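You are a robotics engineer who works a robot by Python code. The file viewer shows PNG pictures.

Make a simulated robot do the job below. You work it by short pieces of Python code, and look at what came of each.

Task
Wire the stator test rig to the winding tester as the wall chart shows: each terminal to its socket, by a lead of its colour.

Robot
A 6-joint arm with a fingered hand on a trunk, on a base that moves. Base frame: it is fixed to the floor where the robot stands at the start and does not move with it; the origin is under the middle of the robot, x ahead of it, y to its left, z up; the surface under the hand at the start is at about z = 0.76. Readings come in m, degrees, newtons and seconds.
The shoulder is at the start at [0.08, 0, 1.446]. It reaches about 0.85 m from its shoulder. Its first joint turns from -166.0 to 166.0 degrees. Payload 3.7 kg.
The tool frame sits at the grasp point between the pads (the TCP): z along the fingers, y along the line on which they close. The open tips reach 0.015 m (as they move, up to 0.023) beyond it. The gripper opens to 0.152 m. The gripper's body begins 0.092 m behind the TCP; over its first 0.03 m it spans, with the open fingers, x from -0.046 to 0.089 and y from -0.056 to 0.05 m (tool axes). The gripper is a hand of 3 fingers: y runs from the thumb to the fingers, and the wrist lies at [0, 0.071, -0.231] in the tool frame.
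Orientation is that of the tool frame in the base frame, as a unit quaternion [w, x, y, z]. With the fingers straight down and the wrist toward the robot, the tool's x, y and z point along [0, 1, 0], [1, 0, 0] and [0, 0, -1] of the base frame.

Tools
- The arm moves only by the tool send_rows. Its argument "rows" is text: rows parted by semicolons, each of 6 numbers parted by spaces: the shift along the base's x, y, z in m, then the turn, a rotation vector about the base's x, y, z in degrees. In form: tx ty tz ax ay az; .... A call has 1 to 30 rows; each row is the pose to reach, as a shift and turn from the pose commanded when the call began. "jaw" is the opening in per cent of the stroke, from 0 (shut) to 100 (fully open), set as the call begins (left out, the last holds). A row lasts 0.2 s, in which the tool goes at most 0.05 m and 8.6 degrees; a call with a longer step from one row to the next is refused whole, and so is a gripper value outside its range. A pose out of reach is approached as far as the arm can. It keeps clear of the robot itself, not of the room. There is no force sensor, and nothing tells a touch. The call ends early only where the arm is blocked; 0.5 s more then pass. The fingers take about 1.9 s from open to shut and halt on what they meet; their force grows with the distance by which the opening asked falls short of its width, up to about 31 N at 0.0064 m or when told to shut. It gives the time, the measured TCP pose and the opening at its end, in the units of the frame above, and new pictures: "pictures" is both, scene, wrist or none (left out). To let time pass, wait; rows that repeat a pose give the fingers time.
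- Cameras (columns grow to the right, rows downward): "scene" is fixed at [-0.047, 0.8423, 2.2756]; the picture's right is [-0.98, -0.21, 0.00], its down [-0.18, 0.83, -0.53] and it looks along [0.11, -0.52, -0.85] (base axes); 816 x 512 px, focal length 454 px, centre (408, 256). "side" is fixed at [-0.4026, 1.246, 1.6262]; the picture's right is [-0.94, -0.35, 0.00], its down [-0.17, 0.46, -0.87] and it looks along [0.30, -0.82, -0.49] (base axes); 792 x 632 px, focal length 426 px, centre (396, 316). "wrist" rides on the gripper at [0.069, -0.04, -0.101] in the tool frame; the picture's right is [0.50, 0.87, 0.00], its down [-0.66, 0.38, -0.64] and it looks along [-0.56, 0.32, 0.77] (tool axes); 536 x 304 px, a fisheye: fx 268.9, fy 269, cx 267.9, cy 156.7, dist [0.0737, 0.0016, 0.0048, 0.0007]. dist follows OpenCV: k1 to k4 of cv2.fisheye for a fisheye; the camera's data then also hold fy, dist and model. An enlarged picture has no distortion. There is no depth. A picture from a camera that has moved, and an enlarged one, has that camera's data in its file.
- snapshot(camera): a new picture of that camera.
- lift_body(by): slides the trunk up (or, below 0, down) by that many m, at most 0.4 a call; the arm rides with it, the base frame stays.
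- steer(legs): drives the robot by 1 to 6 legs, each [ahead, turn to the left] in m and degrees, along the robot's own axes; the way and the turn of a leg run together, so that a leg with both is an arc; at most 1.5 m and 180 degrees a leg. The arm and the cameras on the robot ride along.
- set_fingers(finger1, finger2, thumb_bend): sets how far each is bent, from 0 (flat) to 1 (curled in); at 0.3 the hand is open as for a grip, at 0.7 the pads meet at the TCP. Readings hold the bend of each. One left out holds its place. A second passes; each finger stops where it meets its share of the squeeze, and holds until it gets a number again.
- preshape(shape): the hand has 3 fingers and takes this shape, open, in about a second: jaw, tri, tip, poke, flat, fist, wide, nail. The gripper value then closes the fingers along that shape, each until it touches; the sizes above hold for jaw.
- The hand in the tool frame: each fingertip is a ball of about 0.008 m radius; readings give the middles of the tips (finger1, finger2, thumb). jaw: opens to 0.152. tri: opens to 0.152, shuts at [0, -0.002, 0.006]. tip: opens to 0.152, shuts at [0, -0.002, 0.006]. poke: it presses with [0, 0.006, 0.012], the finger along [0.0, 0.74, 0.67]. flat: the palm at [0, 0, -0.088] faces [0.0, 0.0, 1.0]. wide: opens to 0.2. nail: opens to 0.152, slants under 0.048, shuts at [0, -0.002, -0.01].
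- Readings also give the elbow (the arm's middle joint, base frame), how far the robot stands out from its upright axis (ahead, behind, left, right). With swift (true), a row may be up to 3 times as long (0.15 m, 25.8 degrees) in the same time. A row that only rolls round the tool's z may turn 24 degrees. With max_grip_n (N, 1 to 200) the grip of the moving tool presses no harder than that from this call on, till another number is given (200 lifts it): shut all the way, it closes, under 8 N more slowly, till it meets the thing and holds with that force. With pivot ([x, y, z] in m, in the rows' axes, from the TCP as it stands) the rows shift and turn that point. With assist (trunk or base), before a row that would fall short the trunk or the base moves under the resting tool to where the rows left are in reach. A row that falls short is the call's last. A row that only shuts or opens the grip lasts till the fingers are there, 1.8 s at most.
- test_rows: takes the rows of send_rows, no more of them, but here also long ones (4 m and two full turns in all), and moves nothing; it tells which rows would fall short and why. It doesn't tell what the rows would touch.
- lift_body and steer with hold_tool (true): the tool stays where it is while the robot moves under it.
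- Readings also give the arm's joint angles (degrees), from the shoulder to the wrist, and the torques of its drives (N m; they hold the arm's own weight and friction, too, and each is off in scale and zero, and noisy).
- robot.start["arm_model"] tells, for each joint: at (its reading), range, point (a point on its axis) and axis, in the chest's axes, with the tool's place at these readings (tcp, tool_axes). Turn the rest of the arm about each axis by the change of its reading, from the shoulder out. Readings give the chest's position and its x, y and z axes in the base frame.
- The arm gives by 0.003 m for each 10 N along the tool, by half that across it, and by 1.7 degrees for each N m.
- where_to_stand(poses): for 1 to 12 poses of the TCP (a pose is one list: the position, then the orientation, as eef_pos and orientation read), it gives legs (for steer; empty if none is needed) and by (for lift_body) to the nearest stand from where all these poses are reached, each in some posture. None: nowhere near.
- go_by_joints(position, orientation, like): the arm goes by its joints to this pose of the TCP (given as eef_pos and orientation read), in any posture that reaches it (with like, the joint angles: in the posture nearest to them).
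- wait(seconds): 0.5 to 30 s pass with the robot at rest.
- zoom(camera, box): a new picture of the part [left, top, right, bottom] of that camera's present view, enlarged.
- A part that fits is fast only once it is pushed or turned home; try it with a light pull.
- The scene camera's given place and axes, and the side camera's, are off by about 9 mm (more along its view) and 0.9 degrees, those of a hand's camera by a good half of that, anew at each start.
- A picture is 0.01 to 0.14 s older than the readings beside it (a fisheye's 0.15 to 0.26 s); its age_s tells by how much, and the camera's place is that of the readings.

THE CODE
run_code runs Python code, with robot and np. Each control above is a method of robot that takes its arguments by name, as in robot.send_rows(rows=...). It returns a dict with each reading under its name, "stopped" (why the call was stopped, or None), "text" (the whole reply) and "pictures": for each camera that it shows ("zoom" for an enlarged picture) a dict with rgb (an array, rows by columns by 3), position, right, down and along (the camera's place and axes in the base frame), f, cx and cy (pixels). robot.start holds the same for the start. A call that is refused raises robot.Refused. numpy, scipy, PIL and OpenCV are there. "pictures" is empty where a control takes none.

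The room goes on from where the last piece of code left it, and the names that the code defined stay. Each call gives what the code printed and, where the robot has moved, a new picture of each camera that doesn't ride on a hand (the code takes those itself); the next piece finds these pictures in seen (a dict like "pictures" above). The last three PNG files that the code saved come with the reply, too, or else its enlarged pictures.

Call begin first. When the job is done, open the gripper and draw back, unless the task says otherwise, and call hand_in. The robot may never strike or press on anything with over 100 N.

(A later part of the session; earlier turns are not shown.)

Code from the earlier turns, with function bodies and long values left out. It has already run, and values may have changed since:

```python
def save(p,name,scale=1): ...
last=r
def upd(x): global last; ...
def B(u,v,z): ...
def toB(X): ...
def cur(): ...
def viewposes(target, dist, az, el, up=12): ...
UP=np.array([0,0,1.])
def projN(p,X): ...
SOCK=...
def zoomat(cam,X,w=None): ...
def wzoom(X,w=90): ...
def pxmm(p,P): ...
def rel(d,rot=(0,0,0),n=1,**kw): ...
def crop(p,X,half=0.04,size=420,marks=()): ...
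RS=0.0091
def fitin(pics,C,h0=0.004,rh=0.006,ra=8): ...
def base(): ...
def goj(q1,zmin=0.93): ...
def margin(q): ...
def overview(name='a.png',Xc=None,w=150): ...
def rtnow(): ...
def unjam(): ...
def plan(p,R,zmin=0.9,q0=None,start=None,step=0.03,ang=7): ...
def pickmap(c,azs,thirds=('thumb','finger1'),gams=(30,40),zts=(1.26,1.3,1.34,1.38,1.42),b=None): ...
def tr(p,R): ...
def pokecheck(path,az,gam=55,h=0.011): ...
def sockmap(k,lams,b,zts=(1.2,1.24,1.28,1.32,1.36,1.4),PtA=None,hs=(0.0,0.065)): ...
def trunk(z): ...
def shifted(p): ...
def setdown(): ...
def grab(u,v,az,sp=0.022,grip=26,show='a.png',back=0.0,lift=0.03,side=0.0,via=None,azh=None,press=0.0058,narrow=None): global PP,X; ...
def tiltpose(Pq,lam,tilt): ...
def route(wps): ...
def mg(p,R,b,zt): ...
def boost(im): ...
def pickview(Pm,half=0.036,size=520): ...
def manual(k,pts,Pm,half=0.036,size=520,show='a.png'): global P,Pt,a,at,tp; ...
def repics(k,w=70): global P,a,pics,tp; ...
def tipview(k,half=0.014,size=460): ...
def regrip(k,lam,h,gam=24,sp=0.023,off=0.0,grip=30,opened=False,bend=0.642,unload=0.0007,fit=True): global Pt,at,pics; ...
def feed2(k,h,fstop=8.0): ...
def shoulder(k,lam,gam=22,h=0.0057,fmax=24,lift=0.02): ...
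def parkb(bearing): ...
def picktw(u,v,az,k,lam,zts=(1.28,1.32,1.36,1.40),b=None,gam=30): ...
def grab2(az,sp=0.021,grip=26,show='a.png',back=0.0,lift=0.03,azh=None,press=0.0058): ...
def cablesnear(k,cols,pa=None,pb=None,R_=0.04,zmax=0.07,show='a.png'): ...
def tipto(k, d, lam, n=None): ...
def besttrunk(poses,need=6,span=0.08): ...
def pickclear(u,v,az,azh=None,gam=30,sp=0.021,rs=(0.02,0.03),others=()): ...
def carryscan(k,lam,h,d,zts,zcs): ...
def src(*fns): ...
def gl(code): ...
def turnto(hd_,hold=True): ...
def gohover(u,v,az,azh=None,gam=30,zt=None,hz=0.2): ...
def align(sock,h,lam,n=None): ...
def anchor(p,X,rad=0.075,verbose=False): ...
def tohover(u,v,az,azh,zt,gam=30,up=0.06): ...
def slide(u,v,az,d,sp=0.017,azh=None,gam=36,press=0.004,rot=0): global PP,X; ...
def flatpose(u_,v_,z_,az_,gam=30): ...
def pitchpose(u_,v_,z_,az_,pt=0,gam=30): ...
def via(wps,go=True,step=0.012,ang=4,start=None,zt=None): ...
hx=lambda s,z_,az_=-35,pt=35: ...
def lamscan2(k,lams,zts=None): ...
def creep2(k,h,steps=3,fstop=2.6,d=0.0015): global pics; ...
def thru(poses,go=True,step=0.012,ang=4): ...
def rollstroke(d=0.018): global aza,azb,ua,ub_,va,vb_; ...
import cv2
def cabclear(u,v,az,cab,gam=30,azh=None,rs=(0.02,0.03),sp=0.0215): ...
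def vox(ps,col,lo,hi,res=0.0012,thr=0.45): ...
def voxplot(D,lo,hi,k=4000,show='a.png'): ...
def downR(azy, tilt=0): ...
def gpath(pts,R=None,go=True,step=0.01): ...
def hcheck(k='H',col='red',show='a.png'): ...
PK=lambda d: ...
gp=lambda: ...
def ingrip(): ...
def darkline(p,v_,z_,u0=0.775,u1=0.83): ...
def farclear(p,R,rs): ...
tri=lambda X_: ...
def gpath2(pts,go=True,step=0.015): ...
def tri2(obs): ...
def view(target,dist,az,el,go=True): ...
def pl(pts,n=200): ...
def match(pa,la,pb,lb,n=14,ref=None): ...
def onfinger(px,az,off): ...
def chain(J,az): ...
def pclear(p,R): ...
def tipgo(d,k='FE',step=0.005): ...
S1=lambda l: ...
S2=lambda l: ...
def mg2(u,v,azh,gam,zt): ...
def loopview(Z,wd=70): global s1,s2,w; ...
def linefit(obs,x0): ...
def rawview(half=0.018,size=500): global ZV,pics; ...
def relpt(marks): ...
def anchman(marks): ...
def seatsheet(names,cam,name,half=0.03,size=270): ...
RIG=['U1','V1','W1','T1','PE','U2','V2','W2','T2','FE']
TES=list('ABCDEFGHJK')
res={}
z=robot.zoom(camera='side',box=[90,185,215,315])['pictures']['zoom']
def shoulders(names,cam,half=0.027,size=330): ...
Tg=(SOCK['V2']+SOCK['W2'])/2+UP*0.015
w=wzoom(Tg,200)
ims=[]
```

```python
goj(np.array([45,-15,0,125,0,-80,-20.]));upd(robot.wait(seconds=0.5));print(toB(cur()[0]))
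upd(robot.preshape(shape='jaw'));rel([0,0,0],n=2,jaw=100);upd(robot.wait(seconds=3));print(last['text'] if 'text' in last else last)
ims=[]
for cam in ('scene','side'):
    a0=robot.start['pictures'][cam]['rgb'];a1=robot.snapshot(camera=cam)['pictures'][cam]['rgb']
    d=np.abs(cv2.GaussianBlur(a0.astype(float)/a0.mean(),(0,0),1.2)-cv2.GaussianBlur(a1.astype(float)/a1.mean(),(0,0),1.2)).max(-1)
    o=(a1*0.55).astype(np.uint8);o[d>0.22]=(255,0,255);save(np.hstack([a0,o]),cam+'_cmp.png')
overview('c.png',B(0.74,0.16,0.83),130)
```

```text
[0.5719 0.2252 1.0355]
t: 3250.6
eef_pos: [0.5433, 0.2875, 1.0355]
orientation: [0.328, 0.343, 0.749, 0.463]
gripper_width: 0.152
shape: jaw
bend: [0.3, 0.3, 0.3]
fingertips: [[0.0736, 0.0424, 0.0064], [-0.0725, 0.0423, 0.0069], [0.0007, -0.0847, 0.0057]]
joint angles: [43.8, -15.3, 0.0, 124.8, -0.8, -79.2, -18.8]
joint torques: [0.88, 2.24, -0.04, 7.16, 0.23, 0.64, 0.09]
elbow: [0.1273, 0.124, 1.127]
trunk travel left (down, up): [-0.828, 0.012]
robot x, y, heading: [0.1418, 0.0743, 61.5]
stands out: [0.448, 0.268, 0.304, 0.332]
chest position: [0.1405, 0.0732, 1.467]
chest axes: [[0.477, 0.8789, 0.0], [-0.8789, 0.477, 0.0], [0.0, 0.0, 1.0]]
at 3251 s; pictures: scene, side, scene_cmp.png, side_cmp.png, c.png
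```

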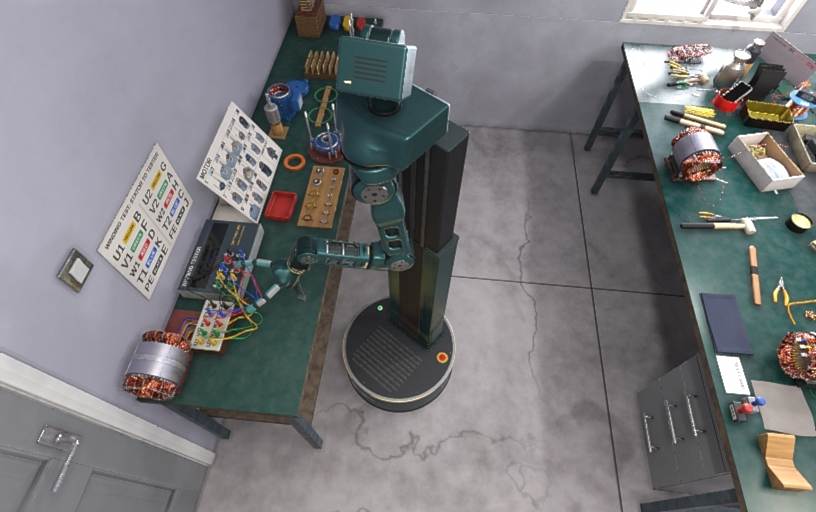

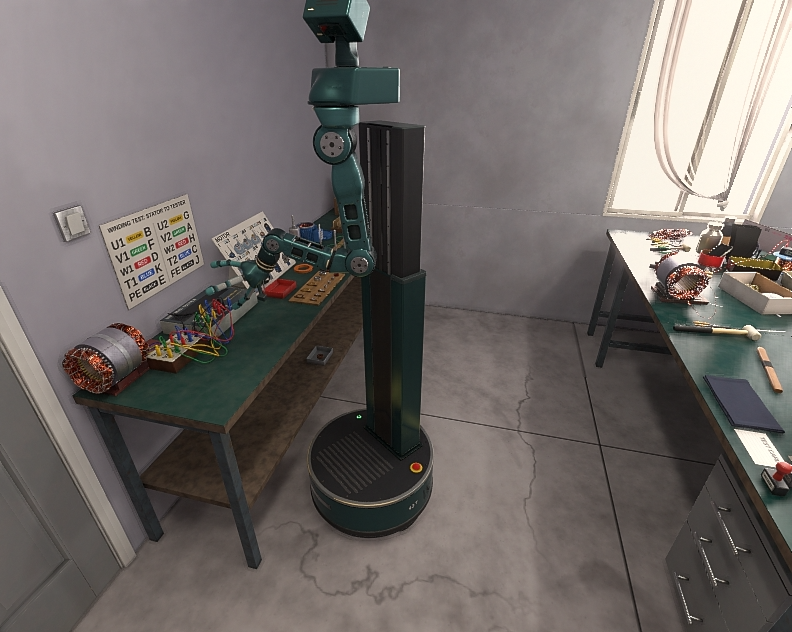

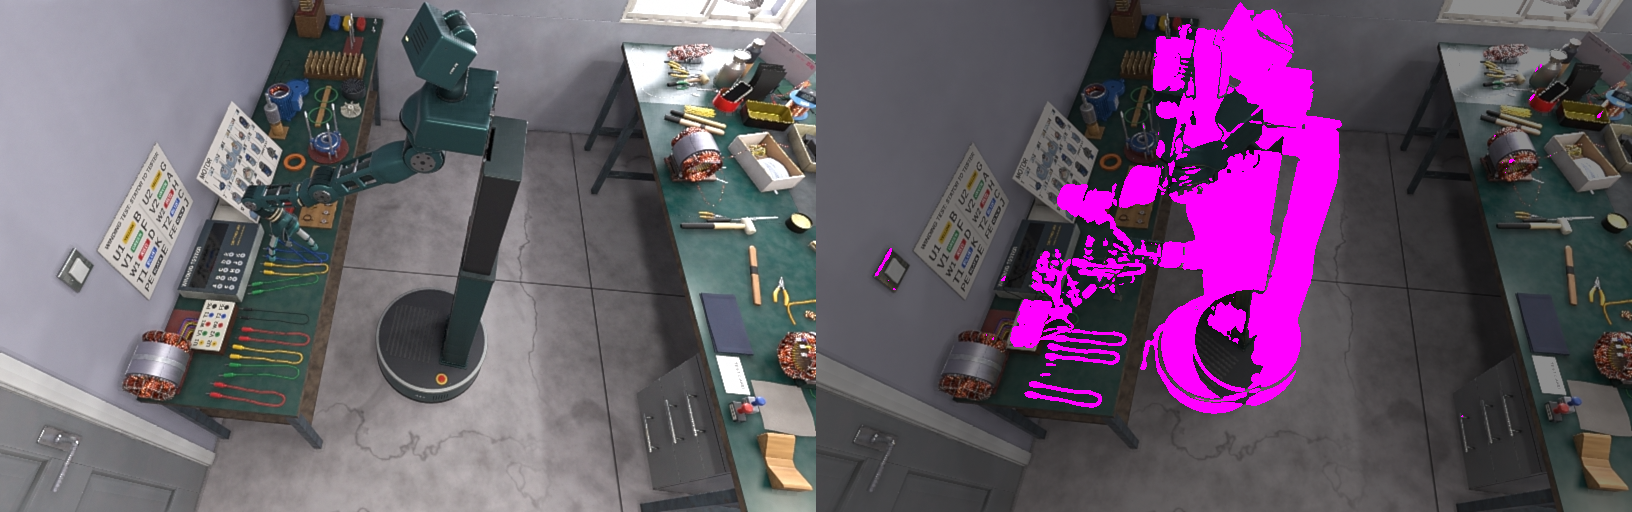

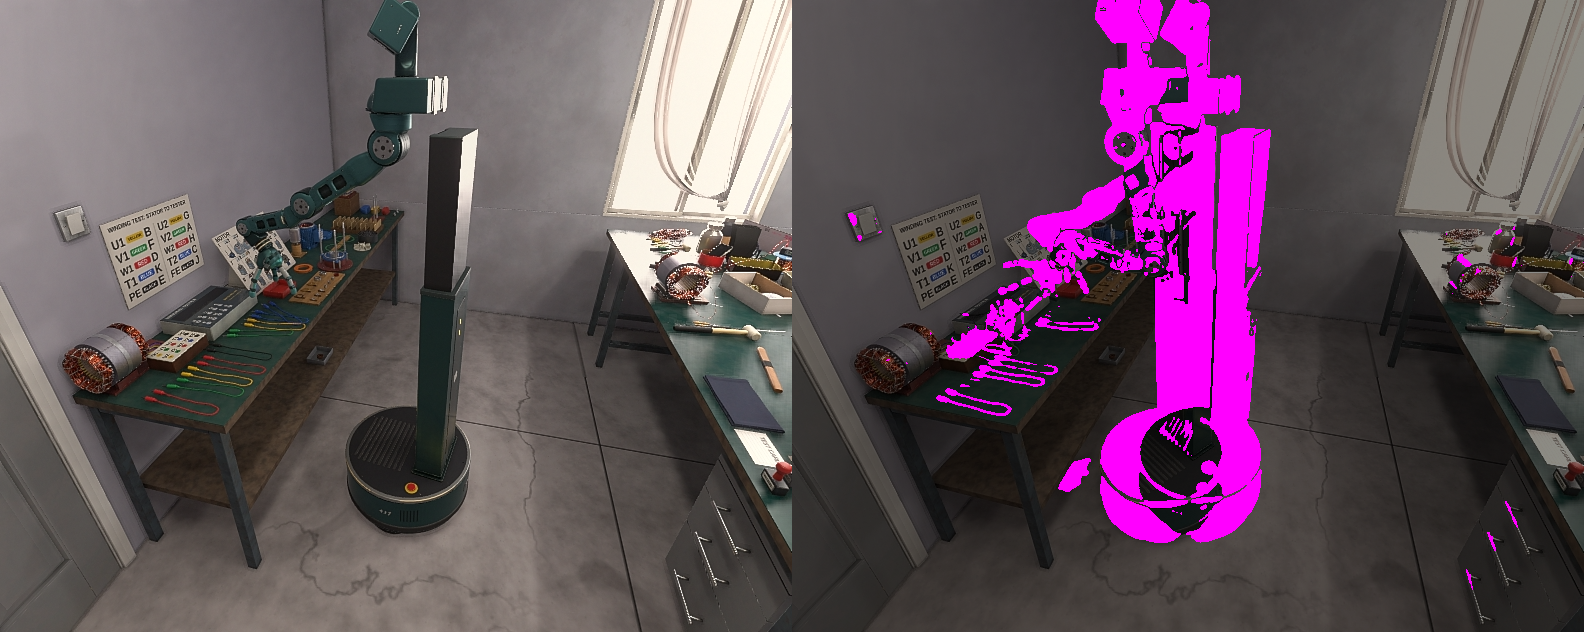

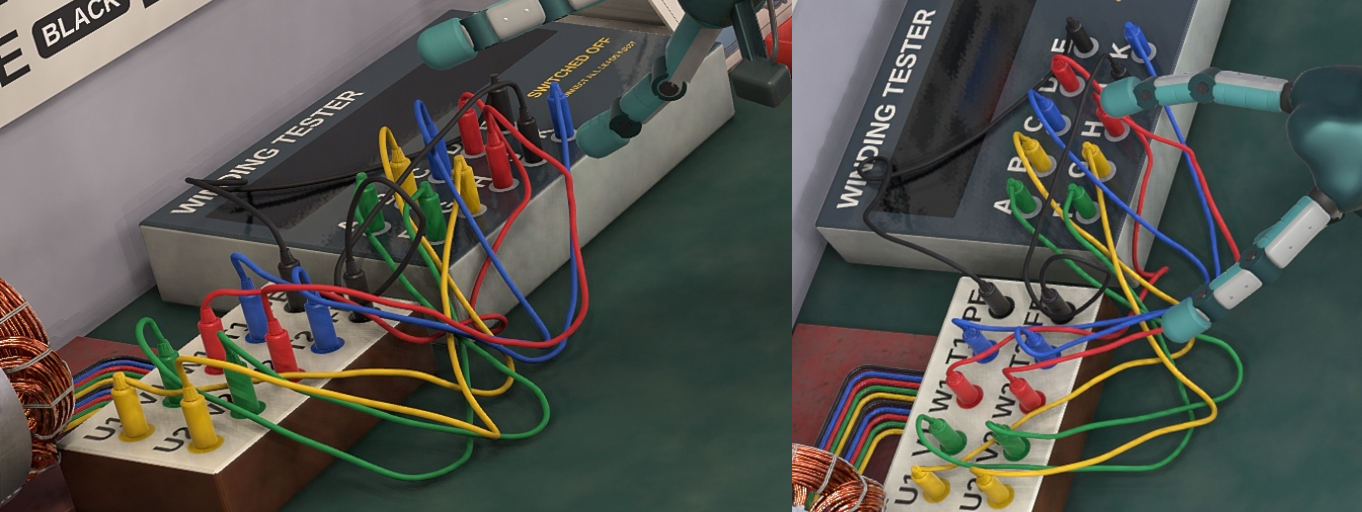

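```python
upd(robot.steer(legs=[[-0.3,0]]));upd(robot.wait(seconds=1));print(base(),toB(cur()[0]))
a0=robot.start['pictures']['scene']['rgb'];a1=robot.snapshot(camera='scene')['pictures']['scene']['rgb']
b0=robot.start['pictures']['side']['rgb'];b1=robot.snapshot(camera='side')['pictures']['side']['rgb']
Zm=lambda im,box,f:cv2.resize(im[box[1]:box[3],box[0]:box[2]],None,fx=f,fy=f,interpolation=cv2.INTER_CUBIC)
save(np.hstack([Zm(a0,(190,0,400,240),3),Zm(a1,(190,0,400,240),3)]),'a.png')
save(np.hstack([Zm(b0,(45,195,100,250),6),Zm(b1,(45,195,100,250),6)]),'b.png')
overview('c.png',B(0.74,0.16,0.83),130)
```

```text
(np.float64(-0.024845836773945047), np.float64(-0.189209630819899), 55.1) [ 0.399  -0.0239  1.037 ]
at 3254 s; pictures: scene, side, a.png, b.png, c.png
```

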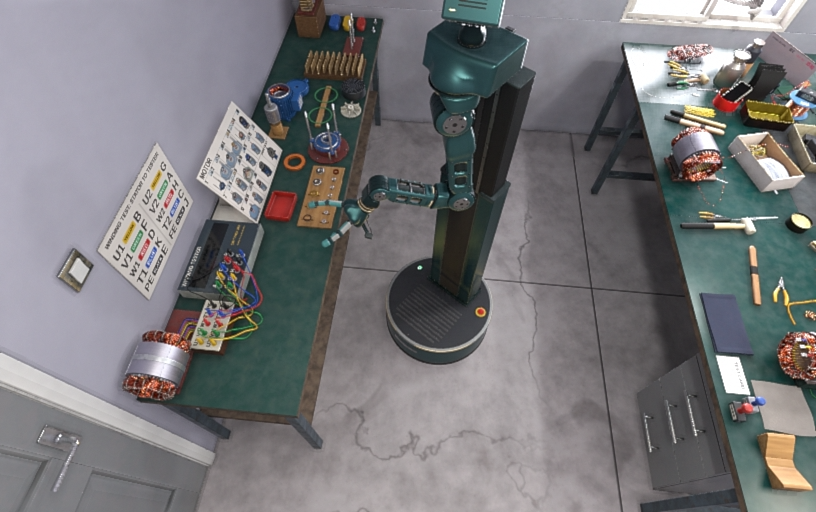

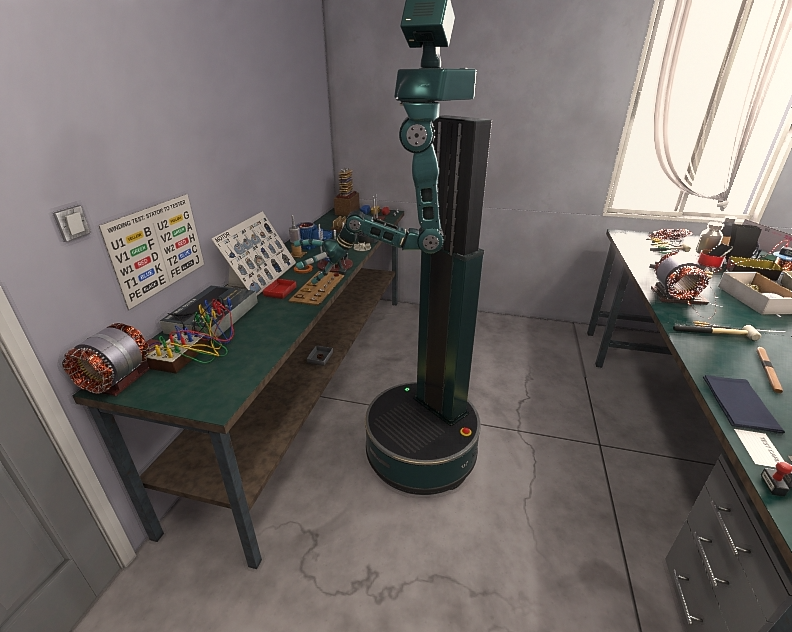

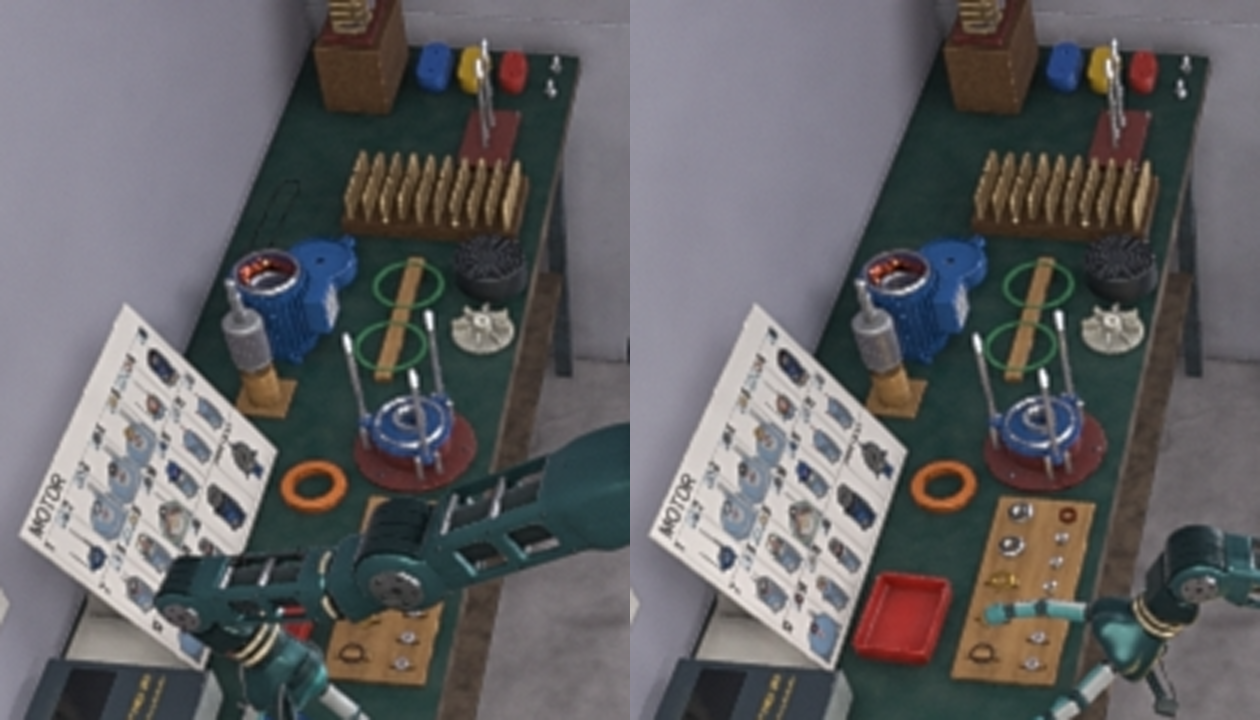

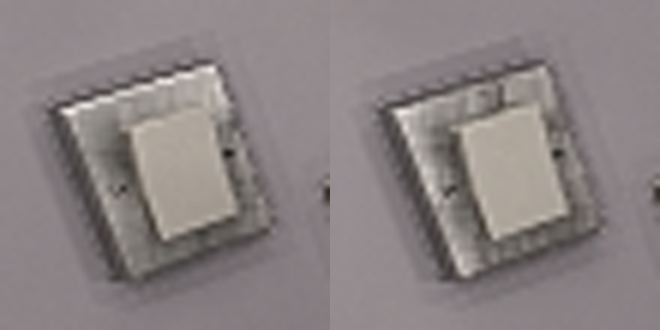

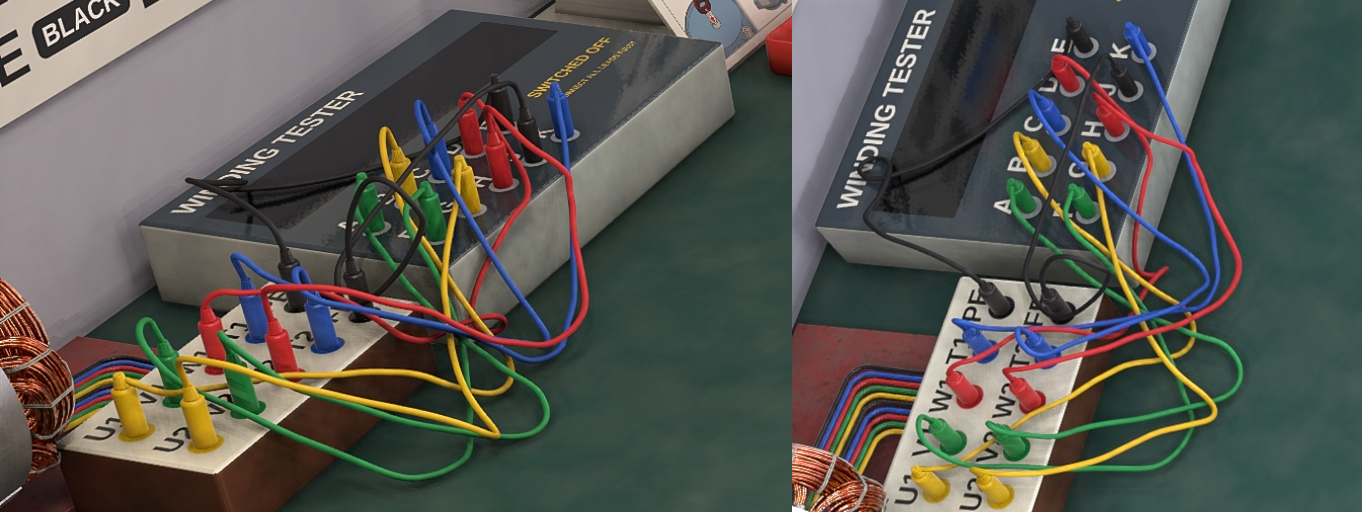

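Request:
hand_in()

```text
Handed in.
```

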